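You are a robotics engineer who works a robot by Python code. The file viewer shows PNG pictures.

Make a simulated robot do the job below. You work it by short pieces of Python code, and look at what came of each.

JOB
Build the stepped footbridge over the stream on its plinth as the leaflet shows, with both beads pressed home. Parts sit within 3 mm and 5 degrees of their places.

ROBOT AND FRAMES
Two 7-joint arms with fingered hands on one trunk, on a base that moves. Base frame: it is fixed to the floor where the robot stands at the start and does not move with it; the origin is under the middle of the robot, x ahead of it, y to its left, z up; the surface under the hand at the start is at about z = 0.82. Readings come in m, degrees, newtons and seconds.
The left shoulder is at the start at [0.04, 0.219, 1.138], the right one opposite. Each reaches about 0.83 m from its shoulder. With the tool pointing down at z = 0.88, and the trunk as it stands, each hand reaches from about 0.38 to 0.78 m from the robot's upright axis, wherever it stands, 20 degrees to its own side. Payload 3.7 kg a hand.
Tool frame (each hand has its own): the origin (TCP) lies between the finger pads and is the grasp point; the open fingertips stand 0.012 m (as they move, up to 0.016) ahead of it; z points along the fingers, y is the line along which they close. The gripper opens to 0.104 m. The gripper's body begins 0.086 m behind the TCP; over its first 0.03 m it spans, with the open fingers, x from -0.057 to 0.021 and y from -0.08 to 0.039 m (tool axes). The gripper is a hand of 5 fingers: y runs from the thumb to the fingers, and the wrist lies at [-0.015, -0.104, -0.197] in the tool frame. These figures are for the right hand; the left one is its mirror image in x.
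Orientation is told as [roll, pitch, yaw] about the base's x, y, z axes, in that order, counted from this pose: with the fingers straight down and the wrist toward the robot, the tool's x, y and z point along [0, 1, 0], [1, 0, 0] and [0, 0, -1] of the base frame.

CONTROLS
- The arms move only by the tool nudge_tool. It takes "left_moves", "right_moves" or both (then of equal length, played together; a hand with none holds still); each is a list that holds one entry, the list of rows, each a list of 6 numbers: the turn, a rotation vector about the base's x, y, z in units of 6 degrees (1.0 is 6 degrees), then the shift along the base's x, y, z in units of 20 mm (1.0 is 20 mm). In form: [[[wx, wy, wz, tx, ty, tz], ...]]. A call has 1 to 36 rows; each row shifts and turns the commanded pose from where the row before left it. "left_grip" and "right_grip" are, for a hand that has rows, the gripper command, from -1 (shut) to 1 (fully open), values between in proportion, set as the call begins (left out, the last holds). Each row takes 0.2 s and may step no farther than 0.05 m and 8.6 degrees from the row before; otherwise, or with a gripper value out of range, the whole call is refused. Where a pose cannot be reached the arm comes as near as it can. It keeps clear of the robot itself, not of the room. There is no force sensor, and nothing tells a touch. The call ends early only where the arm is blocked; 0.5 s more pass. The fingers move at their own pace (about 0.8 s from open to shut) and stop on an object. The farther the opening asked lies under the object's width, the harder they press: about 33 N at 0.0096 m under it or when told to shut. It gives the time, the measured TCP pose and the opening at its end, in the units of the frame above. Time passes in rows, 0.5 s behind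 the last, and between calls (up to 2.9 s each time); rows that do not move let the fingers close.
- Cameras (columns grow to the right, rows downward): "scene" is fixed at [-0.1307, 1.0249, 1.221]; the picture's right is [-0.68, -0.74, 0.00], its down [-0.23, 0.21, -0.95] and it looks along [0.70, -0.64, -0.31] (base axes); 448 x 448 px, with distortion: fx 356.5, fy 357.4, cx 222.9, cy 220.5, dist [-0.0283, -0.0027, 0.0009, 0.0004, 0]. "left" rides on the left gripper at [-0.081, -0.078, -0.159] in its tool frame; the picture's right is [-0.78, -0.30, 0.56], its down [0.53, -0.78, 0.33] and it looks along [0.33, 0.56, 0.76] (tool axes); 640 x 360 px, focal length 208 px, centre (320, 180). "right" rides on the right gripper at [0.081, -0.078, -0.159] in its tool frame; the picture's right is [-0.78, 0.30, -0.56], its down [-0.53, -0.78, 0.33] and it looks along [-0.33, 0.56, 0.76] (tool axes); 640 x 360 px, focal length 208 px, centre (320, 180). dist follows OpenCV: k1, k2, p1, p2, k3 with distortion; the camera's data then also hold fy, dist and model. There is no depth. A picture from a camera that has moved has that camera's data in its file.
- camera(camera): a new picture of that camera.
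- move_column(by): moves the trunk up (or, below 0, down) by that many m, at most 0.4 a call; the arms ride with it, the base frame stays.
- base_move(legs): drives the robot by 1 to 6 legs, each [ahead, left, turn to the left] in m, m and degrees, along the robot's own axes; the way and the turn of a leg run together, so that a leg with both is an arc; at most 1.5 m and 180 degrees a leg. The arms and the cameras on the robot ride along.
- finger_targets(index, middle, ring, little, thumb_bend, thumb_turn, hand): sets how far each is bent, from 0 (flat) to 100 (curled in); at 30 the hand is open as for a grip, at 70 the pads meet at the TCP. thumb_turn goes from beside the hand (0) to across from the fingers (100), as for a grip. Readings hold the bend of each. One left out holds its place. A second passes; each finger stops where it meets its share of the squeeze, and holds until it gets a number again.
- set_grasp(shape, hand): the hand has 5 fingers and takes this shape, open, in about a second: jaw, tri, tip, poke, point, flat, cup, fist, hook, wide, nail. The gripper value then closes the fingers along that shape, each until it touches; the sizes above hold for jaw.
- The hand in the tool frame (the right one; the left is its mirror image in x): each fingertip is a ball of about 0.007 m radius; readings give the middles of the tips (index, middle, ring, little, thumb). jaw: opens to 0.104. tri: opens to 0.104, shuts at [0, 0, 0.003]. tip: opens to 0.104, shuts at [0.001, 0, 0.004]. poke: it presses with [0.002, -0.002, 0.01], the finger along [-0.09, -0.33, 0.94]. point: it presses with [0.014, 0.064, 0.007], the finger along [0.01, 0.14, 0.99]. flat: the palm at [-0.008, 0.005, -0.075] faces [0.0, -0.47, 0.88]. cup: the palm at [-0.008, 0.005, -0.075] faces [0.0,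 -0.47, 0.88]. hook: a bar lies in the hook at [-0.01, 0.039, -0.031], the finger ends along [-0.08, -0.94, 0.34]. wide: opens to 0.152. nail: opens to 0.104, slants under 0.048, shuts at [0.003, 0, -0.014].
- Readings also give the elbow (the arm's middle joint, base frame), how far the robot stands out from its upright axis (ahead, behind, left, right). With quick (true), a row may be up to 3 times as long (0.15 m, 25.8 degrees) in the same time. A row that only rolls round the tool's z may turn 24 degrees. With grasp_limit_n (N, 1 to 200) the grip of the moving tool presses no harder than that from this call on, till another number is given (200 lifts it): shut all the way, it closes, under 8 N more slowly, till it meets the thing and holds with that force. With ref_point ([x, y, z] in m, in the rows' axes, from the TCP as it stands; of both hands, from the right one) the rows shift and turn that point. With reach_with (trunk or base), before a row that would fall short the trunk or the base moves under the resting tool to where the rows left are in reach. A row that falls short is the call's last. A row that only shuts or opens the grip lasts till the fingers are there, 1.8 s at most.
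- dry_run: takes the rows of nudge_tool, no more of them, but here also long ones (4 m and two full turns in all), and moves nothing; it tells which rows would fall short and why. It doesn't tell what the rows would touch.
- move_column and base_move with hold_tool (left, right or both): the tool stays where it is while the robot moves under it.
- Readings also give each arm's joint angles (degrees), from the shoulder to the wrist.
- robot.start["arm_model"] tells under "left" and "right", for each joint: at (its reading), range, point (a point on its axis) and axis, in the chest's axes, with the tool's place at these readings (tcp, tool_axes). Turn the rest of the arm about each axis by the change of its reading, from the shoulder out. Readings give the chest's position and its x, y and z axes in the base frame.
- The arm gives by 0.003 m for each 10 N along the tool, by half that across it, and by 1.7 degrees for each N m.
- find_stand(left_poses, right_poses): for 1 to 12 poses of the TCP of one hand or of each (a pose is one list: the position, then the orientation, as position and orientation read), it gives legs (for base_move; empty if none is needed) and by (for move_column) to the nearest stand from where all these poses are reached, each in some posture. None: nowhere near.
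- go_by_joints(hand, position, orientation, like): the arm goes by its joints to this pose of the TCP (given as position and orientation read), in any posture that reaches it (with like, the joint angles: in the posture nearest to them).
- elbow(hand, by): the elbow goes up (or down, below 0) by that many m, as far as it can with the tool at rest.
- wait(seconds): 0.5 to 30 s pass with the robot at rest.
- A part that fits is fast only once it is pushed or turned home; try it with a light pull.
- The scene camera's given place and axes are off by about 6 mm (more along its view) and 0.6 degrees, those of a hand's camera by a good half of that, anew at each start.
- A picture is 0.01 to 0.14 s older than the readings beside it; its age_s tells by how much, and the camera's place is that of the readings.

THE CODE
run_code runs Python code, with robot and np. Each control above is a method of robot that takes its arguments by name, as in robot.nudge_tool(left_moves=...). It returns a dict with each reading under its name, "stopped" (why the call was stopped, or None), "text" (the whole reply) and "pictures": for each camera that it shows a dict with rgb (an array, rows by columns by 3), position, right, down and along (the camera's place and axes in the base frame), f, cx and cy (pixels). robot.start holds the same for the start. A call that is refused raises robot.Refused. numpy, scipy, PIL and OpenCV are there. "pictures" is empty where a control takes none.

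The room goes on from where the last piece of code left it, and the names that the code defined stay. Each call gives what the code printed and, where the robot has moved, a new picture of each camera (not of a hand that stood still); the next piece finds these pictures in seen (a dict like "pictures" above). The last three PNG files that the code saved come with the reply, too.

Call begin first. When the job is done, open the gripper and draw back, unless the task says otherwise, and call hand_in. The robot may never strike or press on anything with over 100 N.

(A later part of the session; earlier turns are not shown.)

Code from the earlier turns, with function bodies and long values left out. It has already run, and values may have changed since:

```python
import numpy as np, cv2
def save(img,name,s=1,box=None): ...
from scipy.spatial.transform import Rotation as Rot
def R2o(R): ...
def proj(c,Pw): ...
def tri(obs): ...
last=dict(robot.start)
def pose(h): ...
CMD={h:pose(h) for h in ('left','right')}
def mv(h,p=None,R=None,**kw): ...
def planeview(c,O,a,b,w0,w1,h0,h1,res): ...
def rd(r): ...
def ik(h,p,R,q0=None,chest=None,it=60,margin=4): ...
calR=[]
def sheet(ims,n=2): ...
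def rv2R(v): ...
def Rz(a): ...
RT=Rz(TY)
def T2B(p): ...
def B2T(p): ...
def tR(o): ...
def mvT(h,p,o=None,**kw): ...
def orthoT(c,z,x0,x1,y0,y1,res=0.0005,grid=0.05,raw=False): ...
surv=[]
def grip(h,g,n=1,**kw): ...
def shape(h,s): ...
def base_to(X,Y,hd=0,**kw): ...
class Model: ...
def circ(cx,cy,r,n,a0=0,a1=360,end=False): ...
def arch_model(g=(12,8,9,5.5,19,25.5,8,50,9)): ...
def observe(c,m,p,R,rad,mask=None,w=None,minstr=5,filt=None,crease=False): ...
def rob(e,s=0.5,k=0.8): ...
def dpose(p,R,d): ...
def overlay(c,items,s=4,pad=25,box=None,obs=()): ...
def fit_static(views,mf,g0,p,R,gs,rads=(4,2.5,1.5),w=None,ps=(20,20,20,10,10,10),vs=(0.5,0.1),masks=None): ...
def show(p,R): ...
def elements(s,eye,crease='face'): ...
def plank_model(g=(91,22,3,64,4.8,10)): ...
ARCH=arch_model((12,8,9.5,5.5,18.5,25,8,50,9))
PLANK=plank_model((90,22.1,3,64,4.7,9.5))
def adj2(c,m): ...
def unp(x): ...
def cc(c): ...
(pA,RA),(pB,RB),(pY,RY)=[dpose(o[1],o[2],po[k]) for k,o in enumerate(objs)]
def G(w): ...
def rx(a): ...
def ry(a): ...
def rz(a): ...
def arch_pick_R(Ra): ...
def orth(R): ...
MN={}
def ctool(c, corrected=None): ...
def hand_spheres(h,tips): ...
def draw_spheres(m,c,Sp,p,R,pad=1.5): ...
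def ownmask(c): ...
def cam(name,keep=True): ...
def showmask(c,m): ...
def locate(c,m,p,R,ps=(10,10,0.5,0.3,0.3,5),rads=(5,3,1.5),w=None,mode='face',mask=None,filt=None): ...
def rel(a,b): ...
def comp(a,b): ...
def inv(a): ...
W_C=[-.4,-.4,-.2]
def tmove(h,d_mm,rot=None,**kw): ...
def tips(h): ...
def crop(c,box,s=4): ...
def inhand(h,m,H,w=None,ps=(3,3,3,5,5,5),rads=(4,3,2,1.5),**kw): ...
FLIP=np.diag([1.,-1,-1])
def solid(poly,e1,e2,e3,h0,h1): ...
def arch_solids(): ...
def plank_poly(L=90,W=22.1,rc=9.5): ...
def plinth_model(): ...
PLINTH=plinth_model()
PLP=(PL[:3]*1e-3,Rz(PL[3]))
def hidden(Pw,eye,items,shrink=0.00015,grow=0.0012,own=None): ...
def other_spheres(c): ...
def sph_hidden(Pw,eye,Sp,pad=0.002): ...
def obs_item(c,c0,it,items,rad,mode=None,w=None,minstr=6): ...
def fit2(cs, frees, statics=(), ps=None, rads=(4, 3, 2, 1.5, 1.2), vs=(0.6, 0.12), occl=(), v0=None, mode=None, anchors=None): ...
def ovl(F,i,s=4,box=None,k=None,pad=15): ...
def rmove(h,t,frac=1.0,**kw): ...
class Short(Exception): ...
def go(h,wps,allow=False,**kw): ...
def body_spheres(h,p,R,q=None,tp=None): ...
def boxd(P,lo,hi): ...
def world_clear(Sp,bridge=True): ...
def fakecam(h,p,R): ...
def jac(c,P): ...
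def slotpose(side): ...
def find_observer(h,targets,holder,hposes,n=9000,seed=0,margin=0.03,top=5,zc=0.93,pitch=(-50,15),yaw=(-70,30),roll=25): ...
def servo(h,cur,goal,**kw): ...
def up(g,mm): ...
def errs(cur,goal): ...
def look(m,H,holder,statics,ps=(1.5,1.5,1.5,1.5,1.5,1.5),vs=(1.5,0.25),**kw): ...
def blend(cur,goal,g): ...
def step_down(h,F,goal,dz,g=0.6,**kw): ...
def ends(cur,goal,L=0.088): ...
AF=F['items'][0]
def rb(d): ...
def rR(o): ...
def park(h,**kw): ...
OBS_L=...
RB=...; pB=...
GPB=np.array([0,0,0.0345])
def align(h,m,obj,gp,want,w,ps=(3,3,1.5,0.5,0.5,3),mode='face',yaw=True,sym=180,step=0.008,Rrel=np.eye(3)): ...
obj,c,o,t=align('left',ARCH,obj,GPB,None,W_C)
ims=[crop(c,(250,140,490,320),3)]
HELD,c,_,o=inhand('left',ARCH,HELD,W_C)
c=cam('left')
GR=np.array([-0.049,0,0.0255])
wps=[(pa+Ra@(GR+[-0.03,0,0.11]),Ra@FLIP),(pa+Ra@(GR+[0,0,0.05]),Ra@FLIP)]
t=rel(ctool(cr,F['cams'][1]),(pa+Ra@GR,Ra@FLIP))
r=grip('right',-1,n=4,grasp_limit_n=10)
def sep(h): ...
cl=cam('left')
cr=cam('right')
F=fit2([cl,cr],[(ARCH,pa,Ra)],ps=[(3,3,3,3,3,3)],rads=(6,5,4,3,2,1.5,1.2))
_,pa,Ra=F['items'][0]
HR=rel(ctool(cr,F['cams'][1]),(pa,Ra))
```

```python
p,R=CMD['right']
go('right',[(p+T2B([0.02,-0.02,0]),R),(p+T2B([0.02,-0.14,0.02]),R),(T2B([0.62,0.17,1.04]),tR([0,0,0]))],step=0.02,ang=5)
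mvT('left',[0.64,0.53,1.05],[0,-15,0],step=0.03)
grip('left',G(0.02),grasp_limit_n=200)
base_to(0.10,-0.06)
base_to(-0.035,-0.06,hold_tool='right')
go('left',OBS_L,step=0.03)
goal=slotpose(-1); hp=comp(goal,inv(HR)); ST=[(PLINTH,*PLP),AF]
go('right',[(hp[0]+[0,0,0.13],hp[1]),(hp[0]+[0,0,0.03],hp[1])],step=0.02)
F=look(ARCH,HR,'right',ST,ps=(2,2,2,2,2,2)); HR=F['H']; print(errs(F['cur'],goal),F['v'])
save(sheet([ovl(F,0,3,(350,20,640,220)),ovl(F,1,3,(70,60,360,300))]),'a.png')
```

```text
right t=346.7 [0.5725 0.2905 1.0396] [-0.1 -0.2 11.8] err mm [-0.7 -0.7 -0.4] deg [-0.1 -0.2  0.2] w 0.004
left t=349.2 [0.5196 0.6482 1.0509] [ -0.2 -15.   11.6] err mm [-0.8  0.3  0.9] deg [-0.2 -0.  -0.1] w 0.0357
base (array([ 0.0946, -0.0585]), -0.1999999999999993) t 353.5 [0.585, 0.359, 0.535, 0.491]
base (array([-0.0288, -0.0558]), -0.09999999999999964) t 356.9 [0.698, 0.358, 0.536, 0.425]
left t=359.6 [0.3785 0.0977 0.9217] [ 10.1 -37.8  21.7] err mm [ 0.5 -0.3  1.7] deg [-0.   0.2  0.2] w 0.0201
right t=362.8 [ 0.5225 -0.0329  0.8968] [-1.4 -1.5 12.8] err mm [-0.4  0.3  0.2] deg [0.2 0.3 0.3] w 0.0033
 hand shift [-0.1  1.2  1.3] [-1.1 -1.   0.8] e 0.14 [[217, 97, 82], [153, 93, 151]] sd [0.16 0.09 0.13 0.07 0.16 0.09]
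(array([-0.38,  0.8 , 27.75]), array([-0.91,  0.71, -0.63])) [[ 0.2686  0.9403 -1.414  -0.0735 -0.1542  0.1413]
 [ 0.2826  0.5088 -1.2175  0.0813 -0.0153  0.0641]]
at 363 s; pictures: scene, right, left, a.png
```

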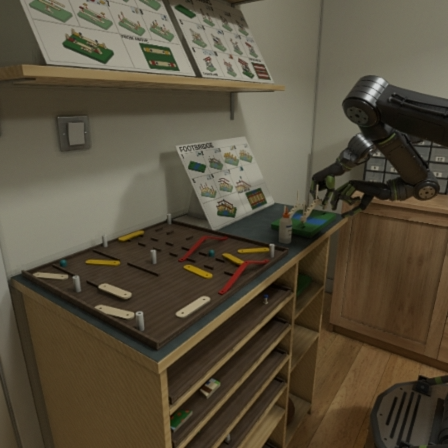

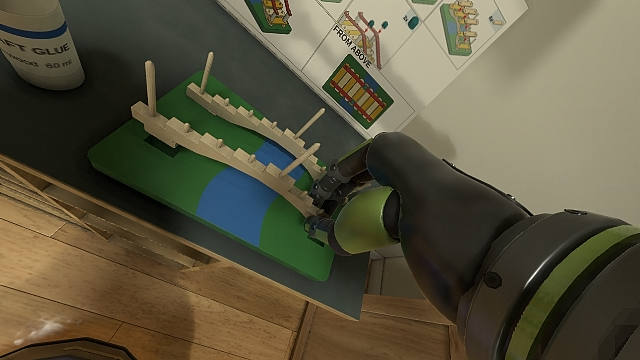

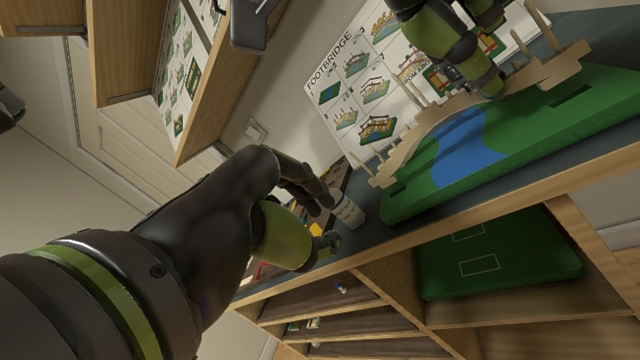

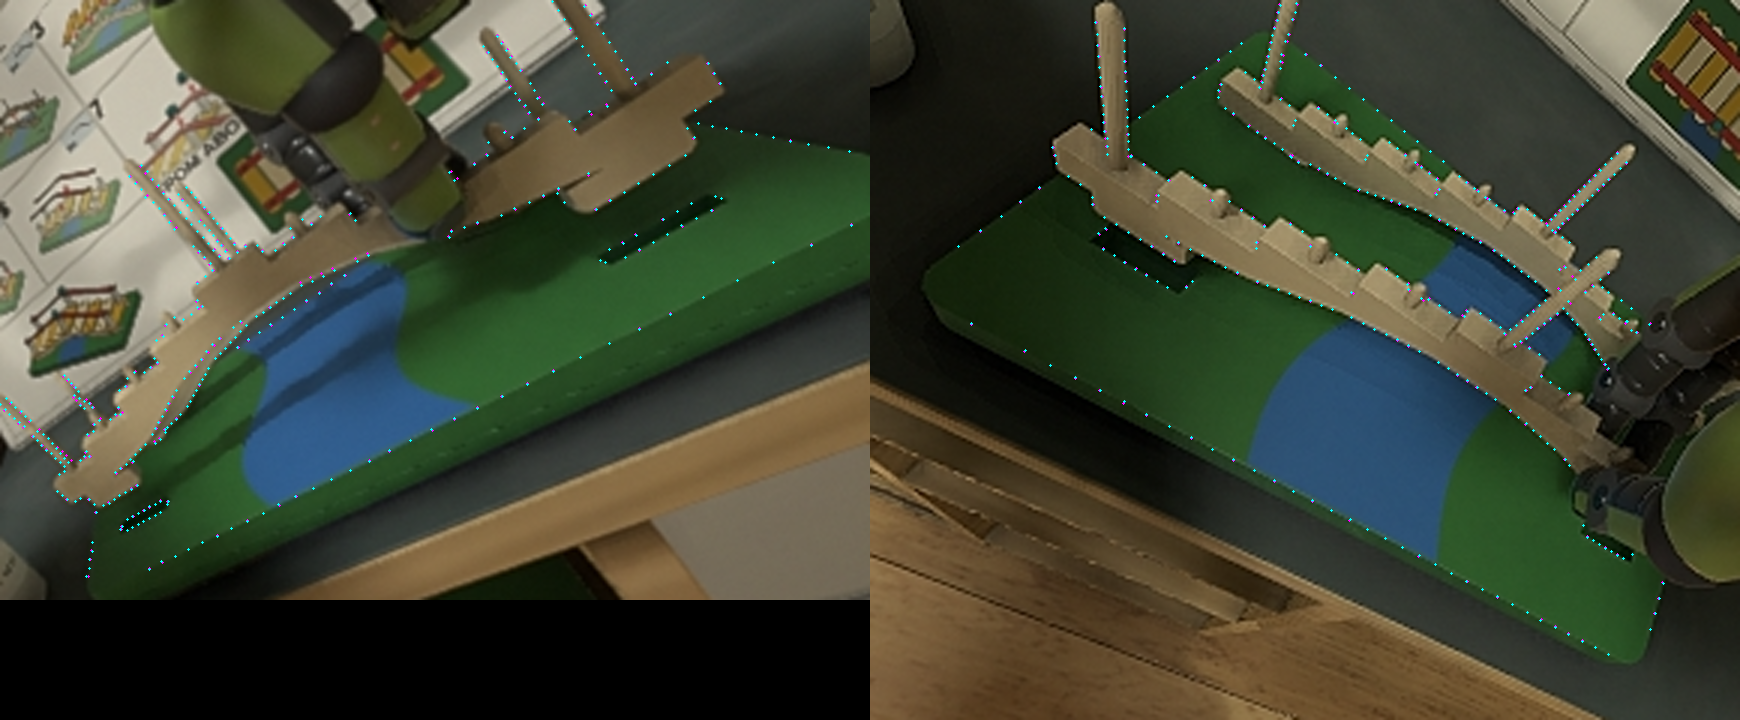

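```python
print(last['left_joint angles'],B2T(last['left_elbow']),last['right_joint angles'])
servo('right',F['cur'],up(goal,13),step=0.008,quiet=True)
def fine(h,m,F,goal,ST,z,tol=0.3,n=6,g=0.65,L=0.088,dz=-0.0095,**kw):
    for k in range(n):
        t=rel(goal,F['cur']); e=np.array([(t[0]+t[1]@[s*L,0,dz]-[s*L,0,dz])*1000 for s in (1,-1)]); print('  ends',np.round(e,2).tolist(),'rot',errs(F['cur'],goal)[1])
        if np.abs(e[:,:2]).max()<tol and abs(e[:,2].mean()-z)<1.2: return F,True
        if k==n-1: break
        zc=t[0][2]*1000
        servo(h,F['cur'],up(blend(F['cur'],goal,g),zc+(z-zc)*(0.8 if abs(z-zc)<2 else 1)),quiet=True)
        F=look(m,F['H'],h,ST,**kw)
    return F,False
F=look(ARCH,HR,'right',ST)
F,ok=fine('right',ARCH,F,goal,ST,10.6,n=8); print(ok)
if ok:
    mv('right',CMD['right'][0]-[0,0,0.003],quiet=True,step=0.001)
    F=look(ARCH,F['H'],'right',ST); print(errs(F['cur'],goal),ends(F['cur'],goal))
save(sheet([ovl(F,0,3,(350,20,640,220)),ovl(F,1,3,(70,60,360,300))]),'a.png')
```

```text
[107.5, -2.7, -132.7, 130.0, 42.7, -115.5, 148.9] [0.3164 0.1298 1.2236] [88.7, 30.5, -97.2, 104.1, -131.7, 74.5, -99.9]
 hand shift [-0.  0.  0.] [ 0.  -0.1  0. ] e 0.13 [[220, 67, 125], [153, 85, 146]] sd [0.15 0.08 0.13 0.07 0.16 0.08]
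  ends [[0.2, -0.61, 12.64], [0.2, 0.13, 12.78]] rot [-0.3   0.05 -0.24]
 hand shift [-0.  -0.  -0.1] [-0. -0.  0.] e 0.13 [[215, 56, 131], [152, 86, 144]] sd [0.15 0.08 0.13 0.07 0.16 0.08]
  ends [[0.37, -1.42, 11.24], [0.37, -0.56, 11.43]] rot [-0.36  0.06 -0.28]
 hand shift [0. 0. 0.] [ 0.   0.1 -0.1] e 0.14 [[216, 55, 129], [150, 82, 148]] sd [0.15 0.08 0.13 0.07 0.16 0.08]
  ends [[-0.2, 0.17, 10.68], [-0.2, 0.02, 11.05]] rot [-0.03  0.12  0.05]
True
 hand shift [ 0.3 -0.6 -1.2] [ 1.   1.4 -0.4] e 0.14 [[219, 57, 112], [151, 68, 140]] sd [0.15 0.09 0.13 0.07 0.16 0.09]
(array([0.17, 0.85, 8.12]), array([ 1.15, -1.11,  0.75])) [array([0.33, 2.18, 9.84]), array([ 0.38, -0.09,  6.41])]
at 366 s; pictures: scene, right, a.png
```

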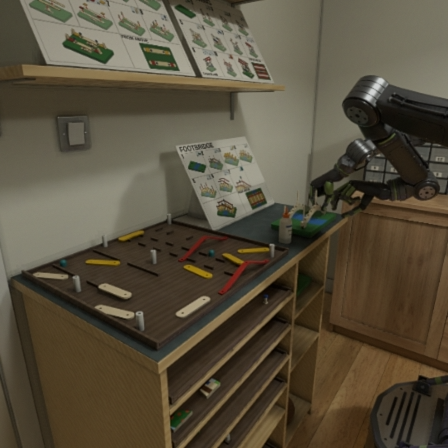

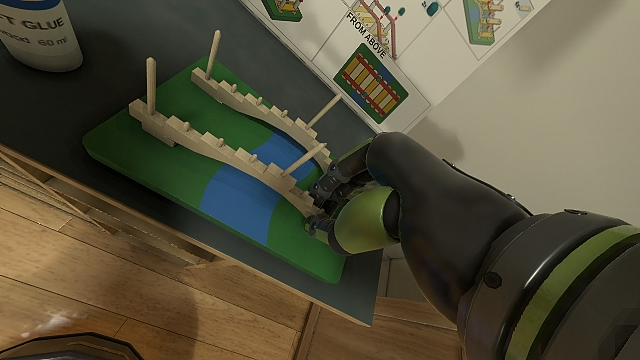

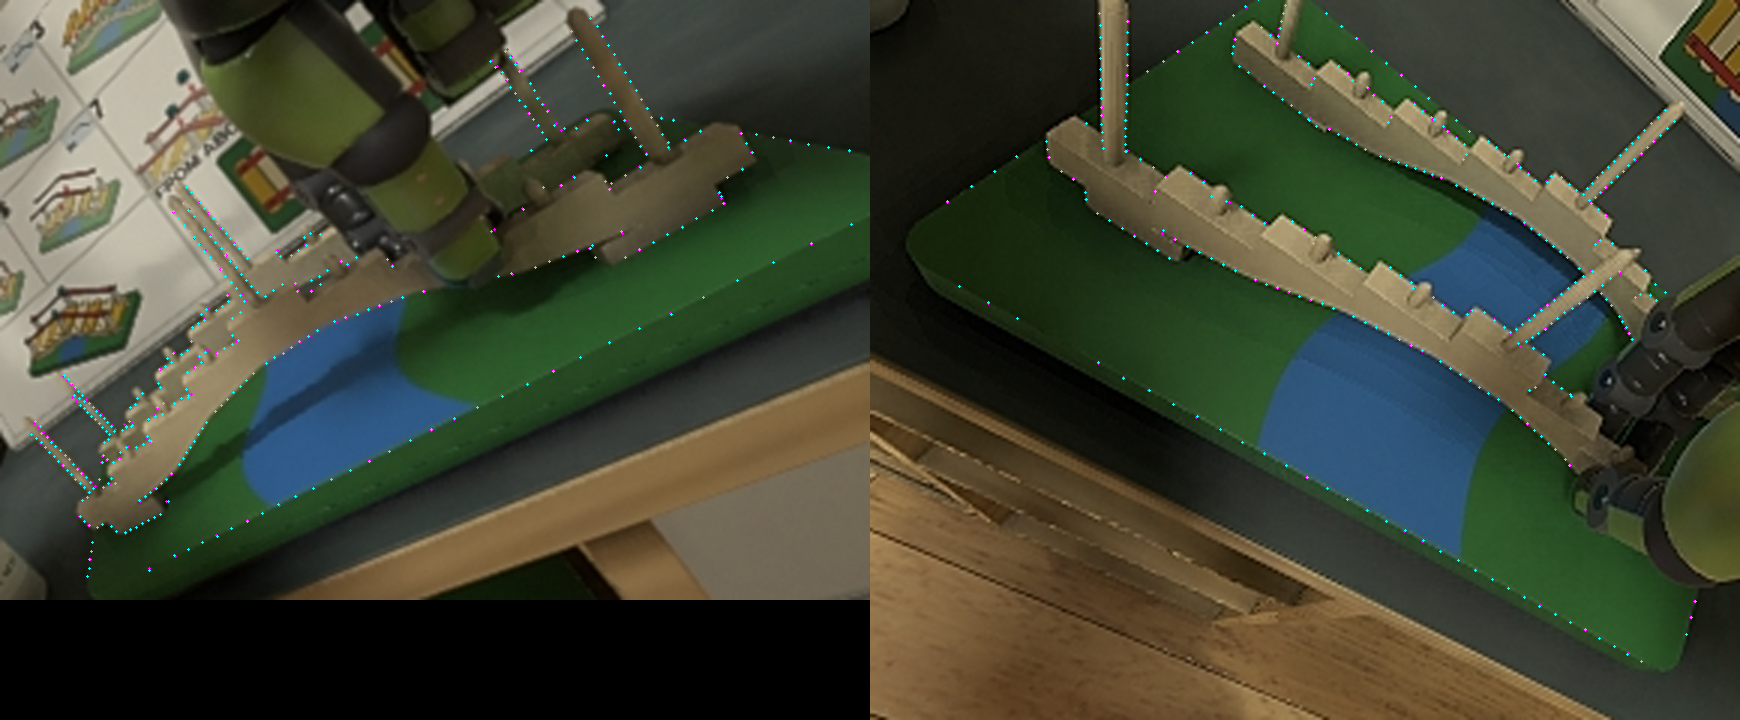

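```python
def turn_about(h,piv,rv,shift=(0,0,0),**kw):
    D=rv2R(np.radians(rv)); p,R=CMD[h]; return mv(h,piv+D@(p-piv)+np.array(shift)*1e-3,D@R,quiet=True,**kw)
piv=goal[0]+goal[1]@[-0.088,0,0]
for k in range(6):
    e=ends(F['cur'],goal)
    if e[0][2]<8.9: break
    a=-np.clip(np.degrees(e[0][1]/176)*0.8+0.08*np.sign(e[0][1]),-0.5,0.5)
    turn_about('right',piv,[0,0,a])
    F=look(ARCH,F['H'],'right',ST); print(errs(F['cur'],goal),ends(F['cur'],goal))
```

```text
hand shift [-0.2  0.2  0.2] [-0.5 -0.2 -0. ] e 0.13 [[214, 62, 110], [155, 77, 143]] sd [0.15 0.08 0.13 0.07 0.16 0.08]
(array([ 0.29, -0.06,  8.41]), array([ 0.7 , -0.88,  0.25])) [array([0.42, 0.43, 9.76]), array([ 0.44, -0.32,  7.07])]
 hand shift [ 0.   0.3 -0. ] [-0.5 -0.   0. ] e 0.13 [[215, 60, 114], [151, 78, 142]] sd [0.15 0.08 0.13 0.07 0.15 0.08]
(array([0.35, 0.27, 8.37]), array([ 0.21, -0.9 ,  0.19])) [array([0.49, 0.59, 9.75]), array([0.51, 0.02, 6.98])]
 hand shift [-0.  -0.3 -0. ] [ 0.8  0.  -0. ] e 0.14 [[214, 62, 110], [155, 77, 142]] sd [0.15 0.08 0.13 0.07 0.16 0.09]
(array([0.35, 0.18, 8.32]), array([ 1.03, -0.9 ,  0.14])) [array([0.49, 0.55, 9.71]), array([0.51, 0.14, 6.94])]
 hand shift [ 0.  -0.6  0. ] [ 0.4  0.  -0.5] e 0.13 [[214, 62, 114], [155, 80, 143]] sd [0.15 0.08 0.13 0.07 0.16 0.08]
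(array([0.3 , 0.04, 8.23]), array([ 1.49, -0.95,  0.2 ])) [array([0.44, 0.59, 9.69]), array([ 0.47, -0.  ,  6.78])]
 hand shift [0.  0.1 0.2] [-0.1 -0.2  0.1] e 0.14 [[212, 62, 117], [156, 76, 145]] sd [0.15 0.08 0.13 0.07 0.16 0.09]
(array([ 0.33, -0.41,  7.92]), array([ 1.42, -0.75, -0.13])) [array([ 0.44, -0.39,  9.07]), array([0.46, 0.04, 6.77])]
 hand shift [-0.1 -0.3  0.2] [-0.4 -0.5 -0.3] e 0.14 [[206, 66, 133], [148, 79, 147]] sd [0.15 0.08 0.13 0.07 0.17 0.09]
(array([ 0.34, -0.53,  7.46]), array([ 1.09, -0.32, -0.  ])) [array([ 0.4 , -0.36,  7.96]), array([ 0.4 , -0.34,  6.97])]
at 369 s; pictures: scene
```

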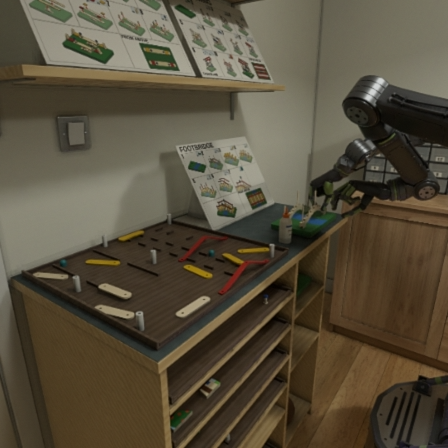

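```python
for k in range(5):
    z0=errs(F['cur'],goal)[0][2]; dz=min(3,z0+1.0)
    mv('right',CMD['right'][0]-[0,0,dz*1e-3],quiet=True,step=0.001)
    F=look(ARCH,F['H'],'right',ST); e=errs(F['cur'],goal); print(e,ends(F['cur'],goal))
    if z0-e[0][2]<dz-1.8 or abs(e[1]).max()>2.5 or e[0][2]<0.45: break
if e[0][2]<0.8:
    mv('right',CMD['right'][0]+[0,0,0.0012],quiet=True)
    grip('right',G(0.026),n=3); print(tips('right'))
    mv('right',CMD['right'][0]+[0,0,0.10],step=0.015)
    cl=cam('left'); cr=cam('right')
    F=fit2([cl,cr],[(ARCH,*goal),AF],[(PLINTH,*PLP)],ps=[(1,1,1,2,2,2)]*2,vs=(1.5,0.25),rads=(3,2,1.5,1.2)); print(errs(F['items'][0][1:],goal),errs(F['items'][1][1:],slotpose(1)),F['e'],F['n'],F['v'])
    AN=F['items'][0]; AF=F['items'][1]
save(sheet([ovl(F,0,3,(350,20,640,220)),ovl(F,1,3,(70,60,360,300))]),'a.png')
```

```text
hand shift [-0.   0.2  0.3] [-0.4 -0.3  0.1] e 0.14 [[204, 66, 136], [148, 78, 147]] sd [0.16 0.08 0.13 0.07 0.17 0.09]
(array([-0.08, -0.26,  5.74]), array([ 0.62, -0.03, -0.13])) [array([-0.08, -0.35,  5.78]), array([-0.07,  0.04,  5.69])]
 hand shift [ 0.  -0.1 -0.1] [-0.   0.1 -0.2] e 0.14 [[209, 71, 139], [147, 78, 149]] sd [0.15 0.08 0.13 0.07 0.17 0.09]
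(array([ 0.05, -0.57,  2.67]), array([ 0.63, -0.11,  0.03])) [array([ 0.07, -0.41,  2.84]), array([ 0.07, -0.51,  2.49])]
 hand shift [-0.   0.   0.1] [-0.  -0.1 -0.1] e 0.13 [[204, 79, 137], [146, 79, 153]] sd [0.16 0.08 0.13 0.07 0.17 0.09]
(array([-0.17, -0.68,  0.46]), array([ 0.53, -0.02,  0.11])) [array([-0.16, -0.41,  0.49]), array([-0.16, -0.76,  0.43])]
 hand shift [-0.1 -0.3 -0.4] [ 0.3 -0.1  0. ] e 0.14 [[206, 79, 143], [144, 76, 147]] sd [0.16 0.08 0.13 0.07 0.17 0.09]
(array([-0.01, -0.66,  0.2 ]), array([ 0.81, -0.01,  0.13])) [array([-0.01, -0.33,  0.22]), array([-0.01, -0.72,  0.19])]
[[8.3, 20.2, 3.7], [-9.4, 19.8, 4.3], [-0.6, -20.9, 3.2]]
right t=375.5 [ 0.5253 -0.0327  0.9661] [-0.9 -0.4 12.1] err mm [ 0.   0.4 -0.1] deg [-0.1 -0.  -0.2] w 0.026
(array([ 0.38, -0.27,  0.32]), array([ 0.11, -0.05,  0.07])) (array([0.03, 0.22, 0.27]), array([ 0.1 , -0.06,  0.07])) 0.10330025702664186 [[215, 194, 77], [189, 204, 110]] [[ 0.2557  1.208  -1.5315 -0.0029 -0.2084  0.0833]
 [-0.8472 -0.4073 -1.642  -0.0275  0.0037 -0.0219]]
at 376 s; pictures: scene, right, a.png
```

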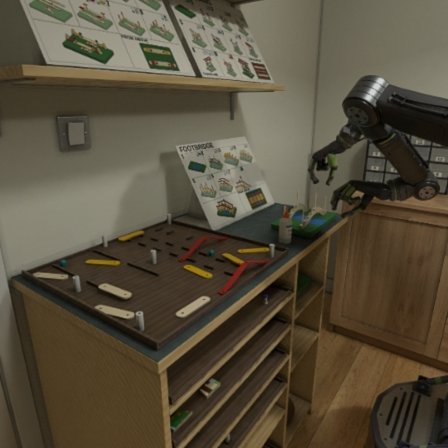

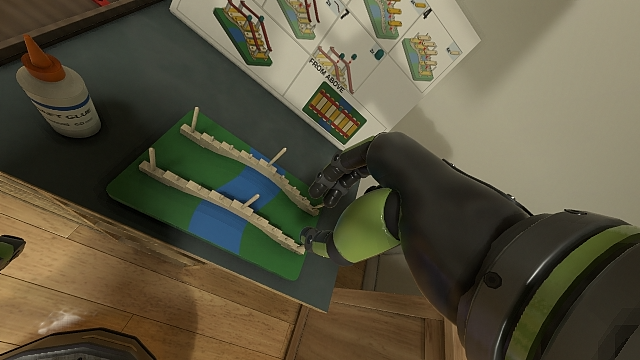

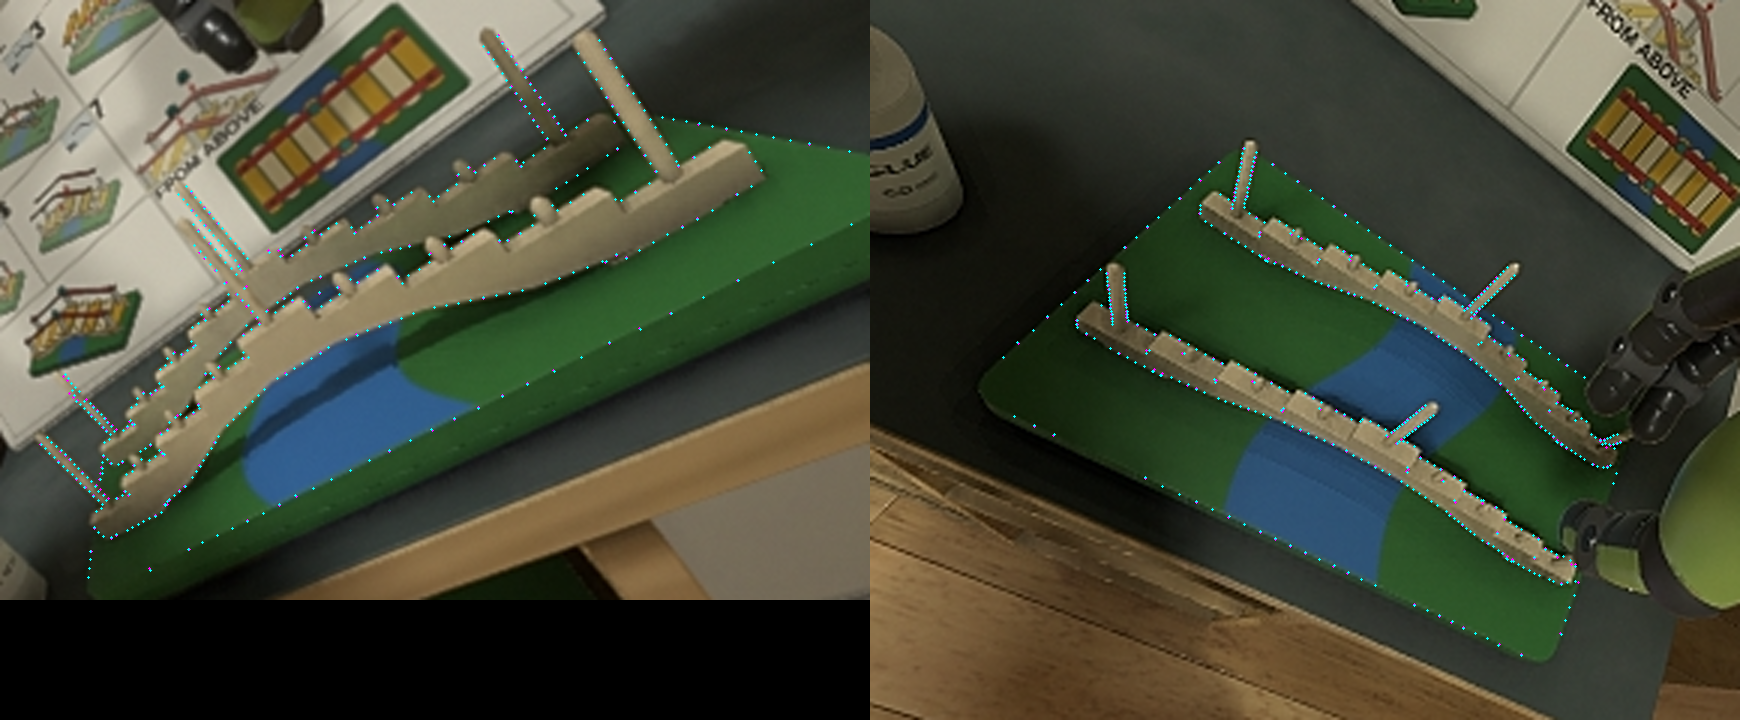

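```python
ST=[(PLINTH,*PLP),AF,AN]
c1=cam('right'); 
print('bottle tip',B2T(tri([(cc(c1),(25.5,33.5)),(cc(surv[0]),(494,268)),(cc(calR[4]),(94,30))])[0]))
park('right'); go('left',OBS_L[1::-1]+[(rb([0.52,0.20,1.06]),rR([0,0,0]))]); print(last['left_joint angles'],B2T(last['left_elbow']))
rd(robot.elbow(hand='left',by=-0.1)); print(last['left_joint angles'],B2T(last['left_elbow']))
shape('left','nail'); grip('left',G(0.032),n=2); print(tips('left'))
base_to(0.08,0.28)
def plank_R(Rp,yaw_near):
    # tool x along the plank's length, z down; the sense nearest to the wanted yaw (table frame)
    x=Rp[:,0].copy(); x[2]=0; x/=np.linalg.norm(x); ref=tR([0,0,yaw_near])[:,0]
    if x@ref<0: x=-x; Rp=Rp@Rz(180)
    z=np.array([0,0,-1.]); return np.stack([x,np.cross(z,x),z],1),Rp
W_Y=[-.5,-.5,0]
Rg,RY=plank_R(RY,-90); print(R2o(RT.T@Rg))
r=go('left',[(np.r_[pY[:2],0.95],Rg),(np.r_[pY[:2],0.82],Rg)],dry=True)
if 'every row is in reach' in r:
    go('left',[(np.r_[pY[:2],0.95],Rg),(np.r_[pY[:2],0.86],Rg)]); print(last['left_joint angles'])
    mvT('right',[0.58,0.215,0.955],[0,-20,30])
    obj,c,o,t=align('left',PLANK,(pY,RY),np.zeros(3),None,W_Y,ps=(5,5,1,0.3,0.3,3),Rrel=FLIP); print(show(*obj))
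    save(overlay(cc(c),[(PLANK,*obj)],5,obs=[o]),'a.png')
```

```text
bottle tip [0.5215 0.0988 0.9326]
right t=377.3 [ 0.5314 -0.152   1.0619] [ 0.   0.  11.6] err mm [-1.1  0.8  1.9] deg [0.  0.  0.1] w 0.026
left t=380.0 [0.4509 0.238  1.0615] [ 0.1  0.3 11.5] err mm [-1.9 -1.2  1.5] deg [ 0.   0.3 -0. ] w 0.0201
[129.2, 47.1, -117.7, 107.6, 83.3, -64.9, 61.6] [0.1926 0.3817 1.2754]
[99.6, 50.2, -79.3, 107.8, 70.1, -85.3, 56.8] [0.2243 0.3918 1.1792]
[[-2.1, 23.1, -13.5], [8.7, -3.4, -46.9], [-1.5, -23.7, -15.3]]
base (array([0.0767, 0.2737]), -0.09999999999999964) t 387.3 [0.586, 0.358, 0.521, 0.513]
[  0.       0.     -96.6745]
17 every row is in reach
left fingertips at the last pose, as now bent (base frame): [[0.5, 0.502, 0.835], [0.508, 0.53, 0.868], [0.524, 0.534, 0.876], [0.536, 0.536, 0.883], [0.497, 0.549, 0.836]]
left t=391.0 [0.4985 0.524  0.8601] [  0.2  -0.1 -85.2] err mm [-2.5 -2.2  0.1] deg [-0.1 -0.2 -0.1] w 0.0331
[72.4, 38.7, -75.8, 76.7, 109.3, -72.2, -65.7]
right t=393.6 [0.5234 0.3232 0.9537] [  0.  -20.2  41.9] err mm [-1.5 -4.  -1.3] deg [ 0.1 -0.1  0.3] w 0.026
 seen [ 2.3 -2.1 29.4] ang -0.3 e 0.15 n 3
(array([596.6, 415.5, 829.7]), array([-0.2,  0.1, -6.4]))
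at 394 s; pictures: scene, right, left, a.png
```

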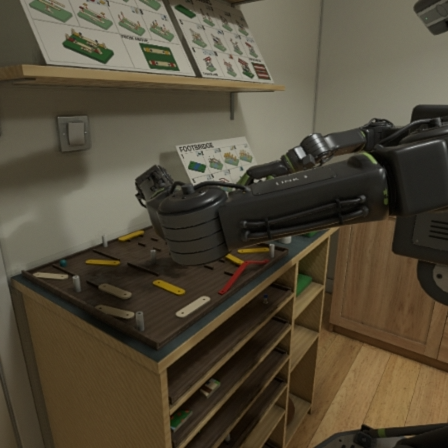

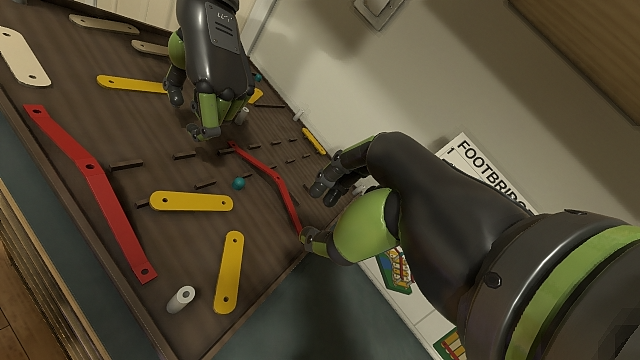

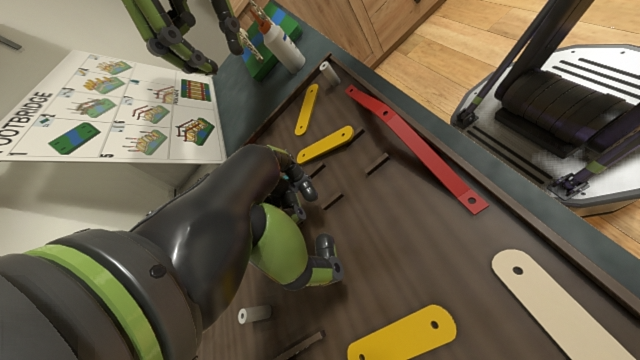

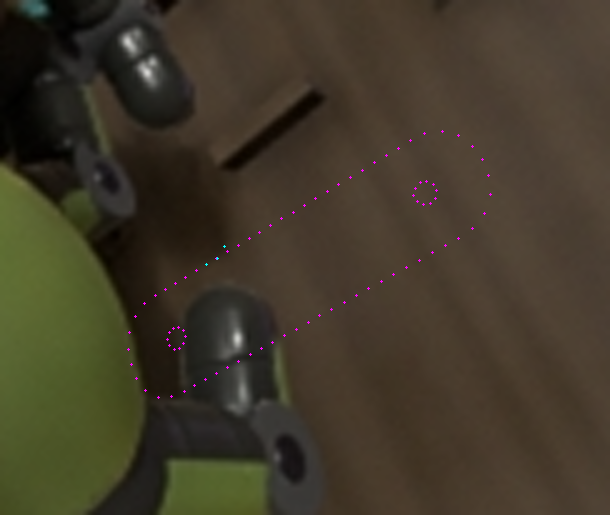

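```python
c0=cam('left'); s0=cam('scene')
mv('left',CMD['left'][0]+[0,0,0.12])
c=cam('left'); cr=cam('right')
save(orthoT(c,0.830,0.44,0.96,0.14,0.70,0.0006),'a.png')
save(orthoT(cr,0.830,0.44,0.96,0.14,0.70,0.0006),'b.png')
```

```text
left t=394.6 [0.5    0.5257 0.9811] [  0.3   0.  -85.1] err mm [-1.  -0.5  1.1] deg [ 0.  -0.3 -0. ] w 0.0331
at 395 s; pictures: scene, left, a.png, b.png
```

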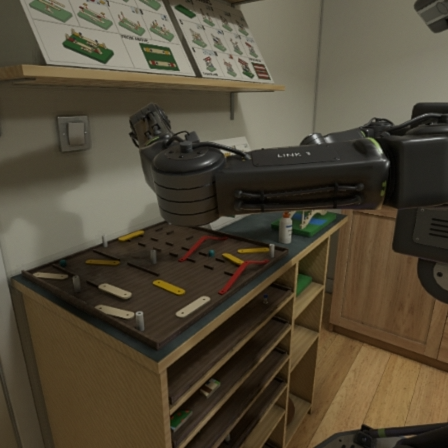

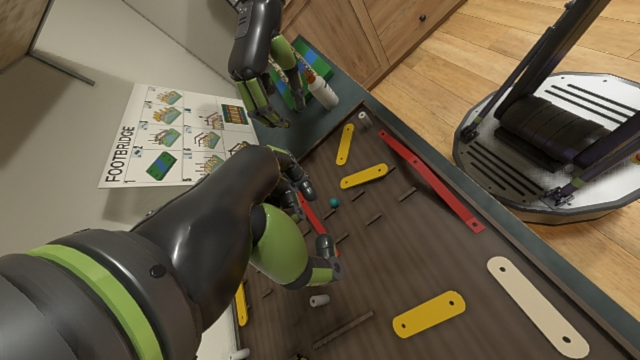

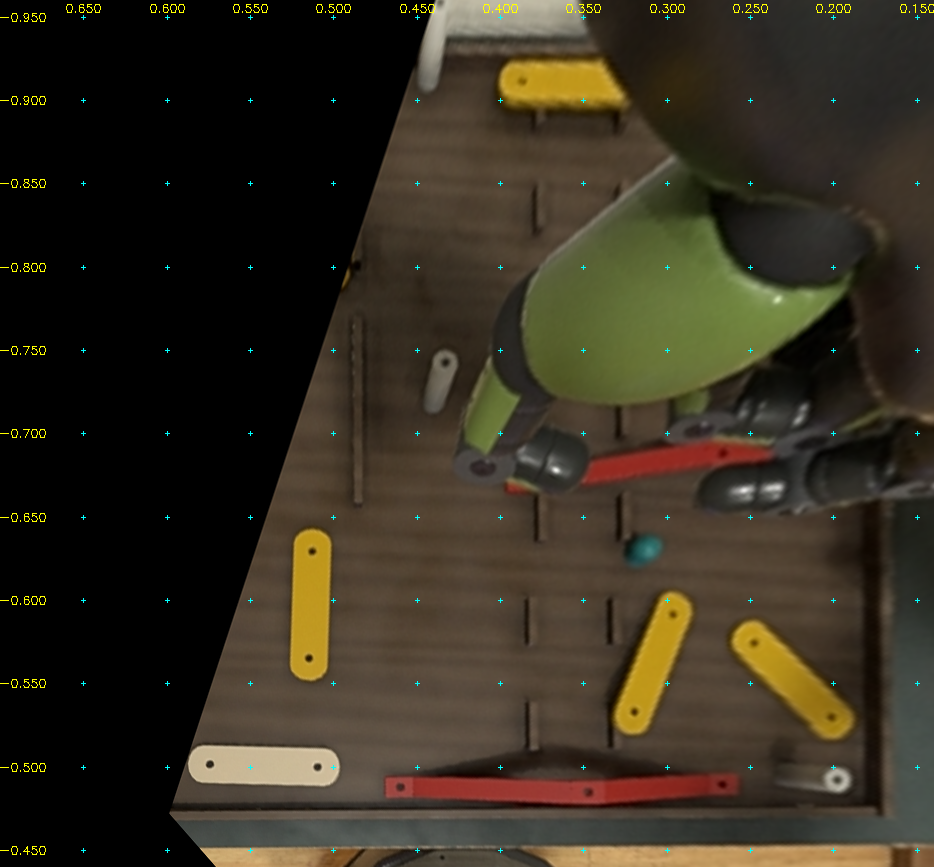

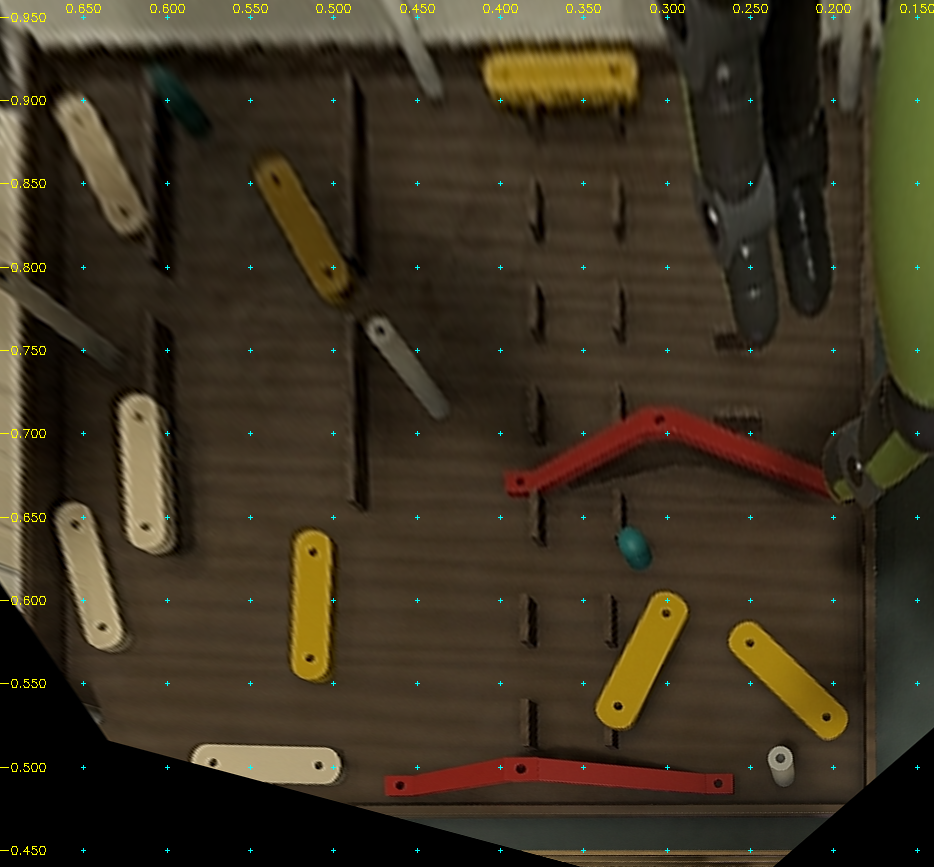

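```python
def align(h,m,obj,gp,want,w,ps=(3,3,1.5,0.5,0.5,3),mode='face',yaw=True,step=0.008,Rrel=np.eye(3),nmin=25,rads=(4,3,2,1.5)):
    c=cam(h); p,R,o=locate(c,m,*obj,ps=ps,w=w,mode=mode,rads=rads)
    t=rel(ctool(c),(p+R@gp,R@Rrel)); ang=np.degrees(np.arctan2(t[1][1,0],t[1][0,0])) if yaw else 0
    print(' seen',np.round(t[0]*1000,1),'ang %.1f e %.2f n %d'%(ang,o['e'],o['n']))
    if o['n']<nmin or o['e']>0.35: raise Short('part not found')
    if want is not None:
        d=t[0]*1000-Rz(ang)@np.array(want,float); tmove(h,d,rot=[0,0,ang],step=step,quiet=True)
    return (p,R),c,o,t
p1,R1,o=locate(c,PLANK,T2B([0.597,0.513,0.8297]),RT@Rz(-1.7),ps=(5,5,0.7,0.3,0.3,4),w=W_Y); print(show(p1,R1),o['e'],o['n'])
Rg,R1=plank_R(R1,-90)
go('left',[(np.r_[p1[:2],0.93],Rg),(np.r_[p1[:2],0.86],Rg)])
mvT('right',[0.56,0.34,0.935],[0,-20,30])
Z0=np.zeros(3)
obj,c,o,t=align('left',PLANK,(p1,R1),Z0,[-2,-0.3,5],W_Y,ps=(5,5,0.7,0.3,0.3,3),Rrel=FLIP)
obj,c,o,t=align('left',PLANK,obj,Z0,[-2,-0.3,-7.7],W_Y,ps=(3,3,0.7,0.3,0.3,3),Rrel=FLIP,step=0.005)
obj,c,o,t=align('left',PLANK,obj,Z0,None,W_Y,ps=(3,3,0.7,0.3,0.3,3),Rrel=FLIP); print(CMD['left'][0][2],pose('left')[0][2],ctool(c)[0][2])
c2=cam('right'); u,v=proj(cc(c2),pose('left')[0]).astype(int); bx=(u-70,max(v-60,0),u+50,max(v-60,0)+100)
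ims=[crop(c,(270,170,410,290),5),crop(c2,bx,6)]
r=grip('left',-1,n=4,grasp_limit_n=5); print(r['left_gripper_width'],tips('left'))
tmove('left',[0,0,-16],step=0.008); print(tips('left'))
c=cam('left'); c2=cam('right'); ims+=[crop(c,(270,170,410,290),5),crop(c2,bx,6)]
save(sheet(ims),'a.png')
```

```text
(array([597.3, 513.9, 830.5]), array([ 0. , -0.1, -1.8])) 0.17149869623977426 86
left t=396.7 [0.4819 0.6209 0.8593] [  0.2  -0.2 -80.6] err mm [ 0.2 -2.6 -0.7] deg [-0.2 -0.2 -0.4] w 0.0331
right t=398.1 [0.4793 0.4429 0.9332] [ -0.1 -20.1  41.8] err mm [-0.9 -2.8 -1.8] deg [-0.  -0.1  0.2] w 0.026
 seen [-1.4 -1.8 29.1] ang -0.3 e 0.07 n 56
 seen [-1.  -1.1  5.8] ang 0.0 e 0.08 n 55
 seen [-1.8  0.4 -8.2] ang 0.1 e 0.08 n 49
0.8224033825317181 0.8217 0.8219759818823517
0.0115 [[-2.7, 12.0, -13.5], [9.4, -3.9, -48.6], [-2.7, -11.5, -15.9]]
left t=403.8 [0.4823 0.624  0.8394] [  0.   -0.3 -79.9] err mm [-0.6 -2.   1. ] deg [-0.3 -0.1 -0.1] w 0.0
[[-4.3, 5.1, -13.1], [9.0, -3.8, -50.9], [-2.1, -5.0, -14.5]]
at 404 s; pictures: scene, right, left, a.png
```

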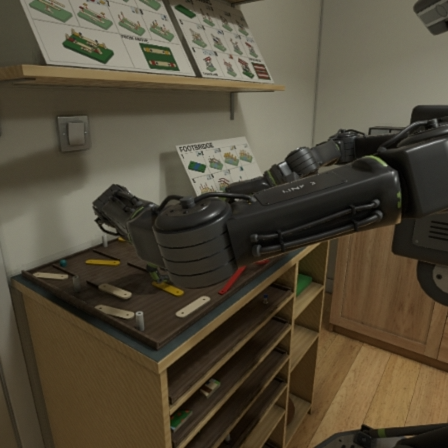

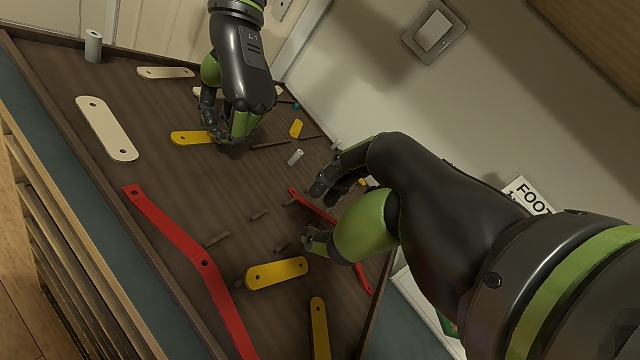

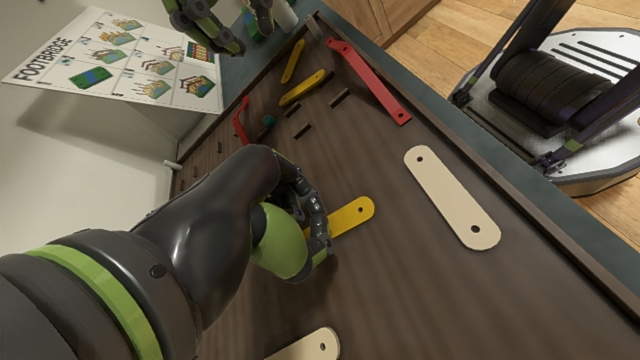

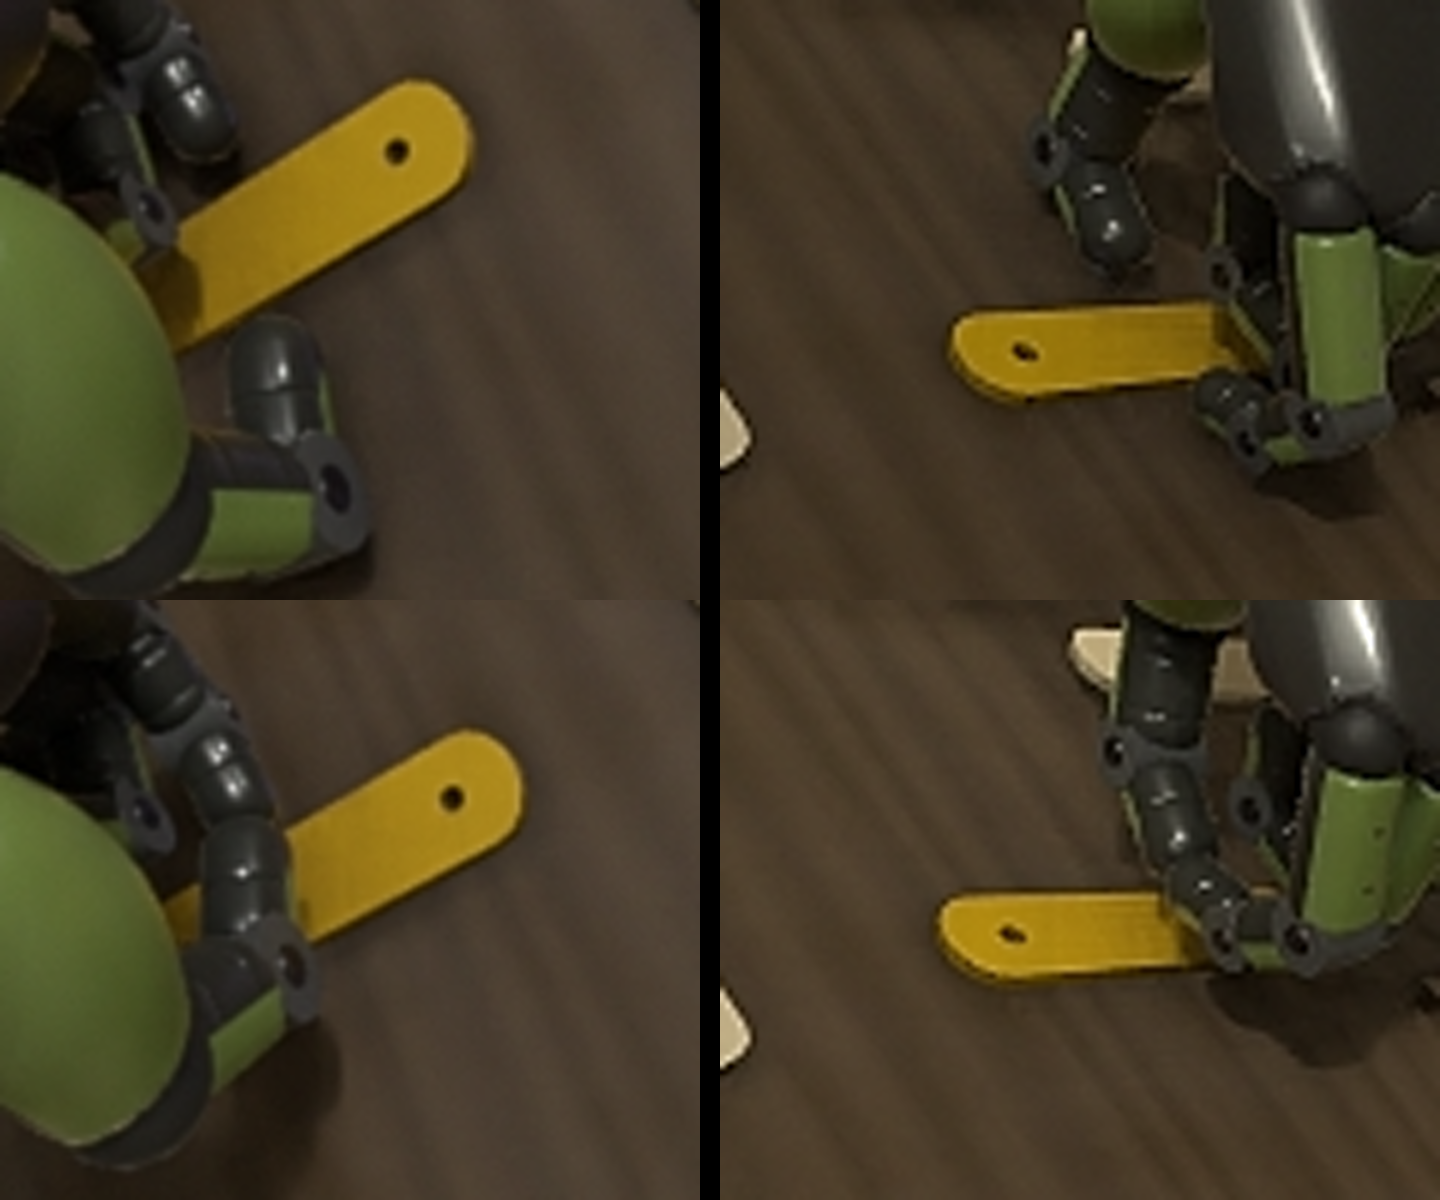

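```python
mv('left',CMD['left'][0]+[0,0,0.16])
grip('left',G(0.032),n=2,grasp_limit_n=200)
Rr=tR([0,-58,0]); camp=T2B([0.515,0.385,1.005]); pr=camp-Rr@MN['right'][0]; print(B2T(pr))
pl_=T2B([0.60,0.40,0.99]); Rl=tR([0,0,-90])
qr,e=ik('right',pr,Rr); ql,e2=ik('left',pl_,Rl); print(qr,e,ql,e2)
A=body_spheres('right',pr,Rr,qr); B=body_spheres('left',pl_,Rl,ql)
def gap(A,B): return (np.linalg.norm(A[:,None,:3]-B[None,:,:3],axis=2)-A[:,None,3]-B[None,:,3]).min()
print(gap(A,B),world_clear(A),proj(fakecam('right',pr,Rr),pl_+[0,0,0.014]))
r=mv('right',pr,Rr,dry=True)
```

```text
left t=405.7 [0.4801 0.6254 1.0006] [  0.   -0.3 -79.9] err mm [-2.8 -0.6  2.2] deg [-0.3 -0.1 -0.1] w 0.0
[0.6916 0.3037 0.9868]
[ 111.7256  -10.8966 -143.       94.4724 -160.       87.1916  -35.3303] 0.008333029343076111 [ 84.0816  38.2259 -71.3673  79.4875 110.5641 -79.3005 -49.4315] 2.496105894352485e-06
0.02315170993791786 {'table': np.float64(0.13094794713909946), 'tray': np.float64(0.08794905705309729), 'bottle': np.float64(0.1294928504291329), 'bridge': np.float64(0.19457671275529062), 'leaflet': np.float64(0.12126265521235755), 'wall': np.float64(0.2267372865754133), 'shelf': np.float64(0.16533345350600034), 'scenecam': np.float64(0.7336189835634119)} [211.3399 129.2526]
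7 every row is in reach
right fingertips at the last pose, as now bent (base frame): [[0.628, 0.445, 1.001], [0.631, 0.428, 1.001], [0.572, 0.399, 1.009], [0.567, 0.387, 1.012], [0.607, 0.432, 0.967]]
at 407 s; pictures: scene, left
```

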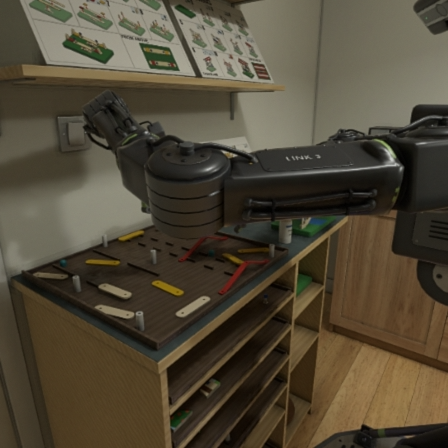

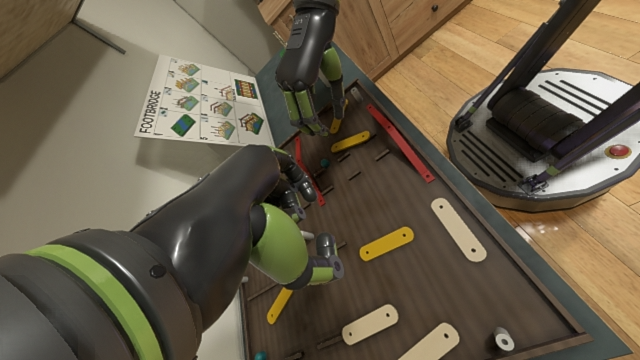

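```python
mv('right',pr,Rr); mv('left',pl_,Rl,step=0.02)
def sideview(c,h,res=0.00012,y=(-0.055,0.055),z=(-0.04,0.025),x=0.0):
    p,R=pose(h); im=planeview(cc(c),p+R@[x,0,0],R[:,1],-R[:,2],y[0],y[1],-z[1],-z[0],res)
    f=lambda yy,zz:(int((yy-y[0])/res),int((zz-z[0])/res))
    for yy in np.arange(-0.05,0.051,0.01):
        for zz in np.arange(-0.04,0.026,0.01): cv2.drawMarker(im,f(yy,zz),(0,255,255),cv2.MARKER_CROSS,5,1)
    for t in np.array(last[h+'_fingertips'])[[0,4]]: cv2.circle(im,f(t[1],t[2]),int(0.007/res),(255,0,0),1)
    return im
ims=[]
for s,w in (('nail',0.032),('nail',0.018),('tip',0.032),('tip',0.018)):
    if last['left_shape']!=s: shape('left',s)
    grip('left',G(w),n=3); c=cam('right'); print(s,w,tips('left')); ims.append(sideview(c,'left',0.00015,x=-0.002))
save(sheet(ims),'a.png')
```

```text
right t=409.1 [0.6166 0.4328 0.9856] [ -0.2 -58.   11.9] err mm [ 0.2 -3.7 -1.2] deg [-0.1 -0.   0.1] w 0.026
left t=410.9 [0.5068 0.5107 0.991 ] [  0.    0.  -78.3] err mm [-0.5 -1.8  1. ] deg [0.  0.  0.1] w 0.0318
nail 0.032 [[-2.2, 23.2, -14.2], [9.6, -4.4, -46.7], [-1.9, -23.8, -14.5]]
nail 0.018 [[-3.1, 16.2, -14.4], [9.6, -4.4, -46.7], [-3.2, -16.6, -14.9]]
tip 0.032 [[-0.1, 22.8, 4.2], [9.6, -4.4, -46.7], [-0.4, -24.5, 2.8]]
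tip 0.018 [[-0.9, 16.3, 4.1], [9.6, -4.4, -46.7], [-0.3, -16.1, 3.1]]
at 418 s; pictures: scene, right, left, a.png
```

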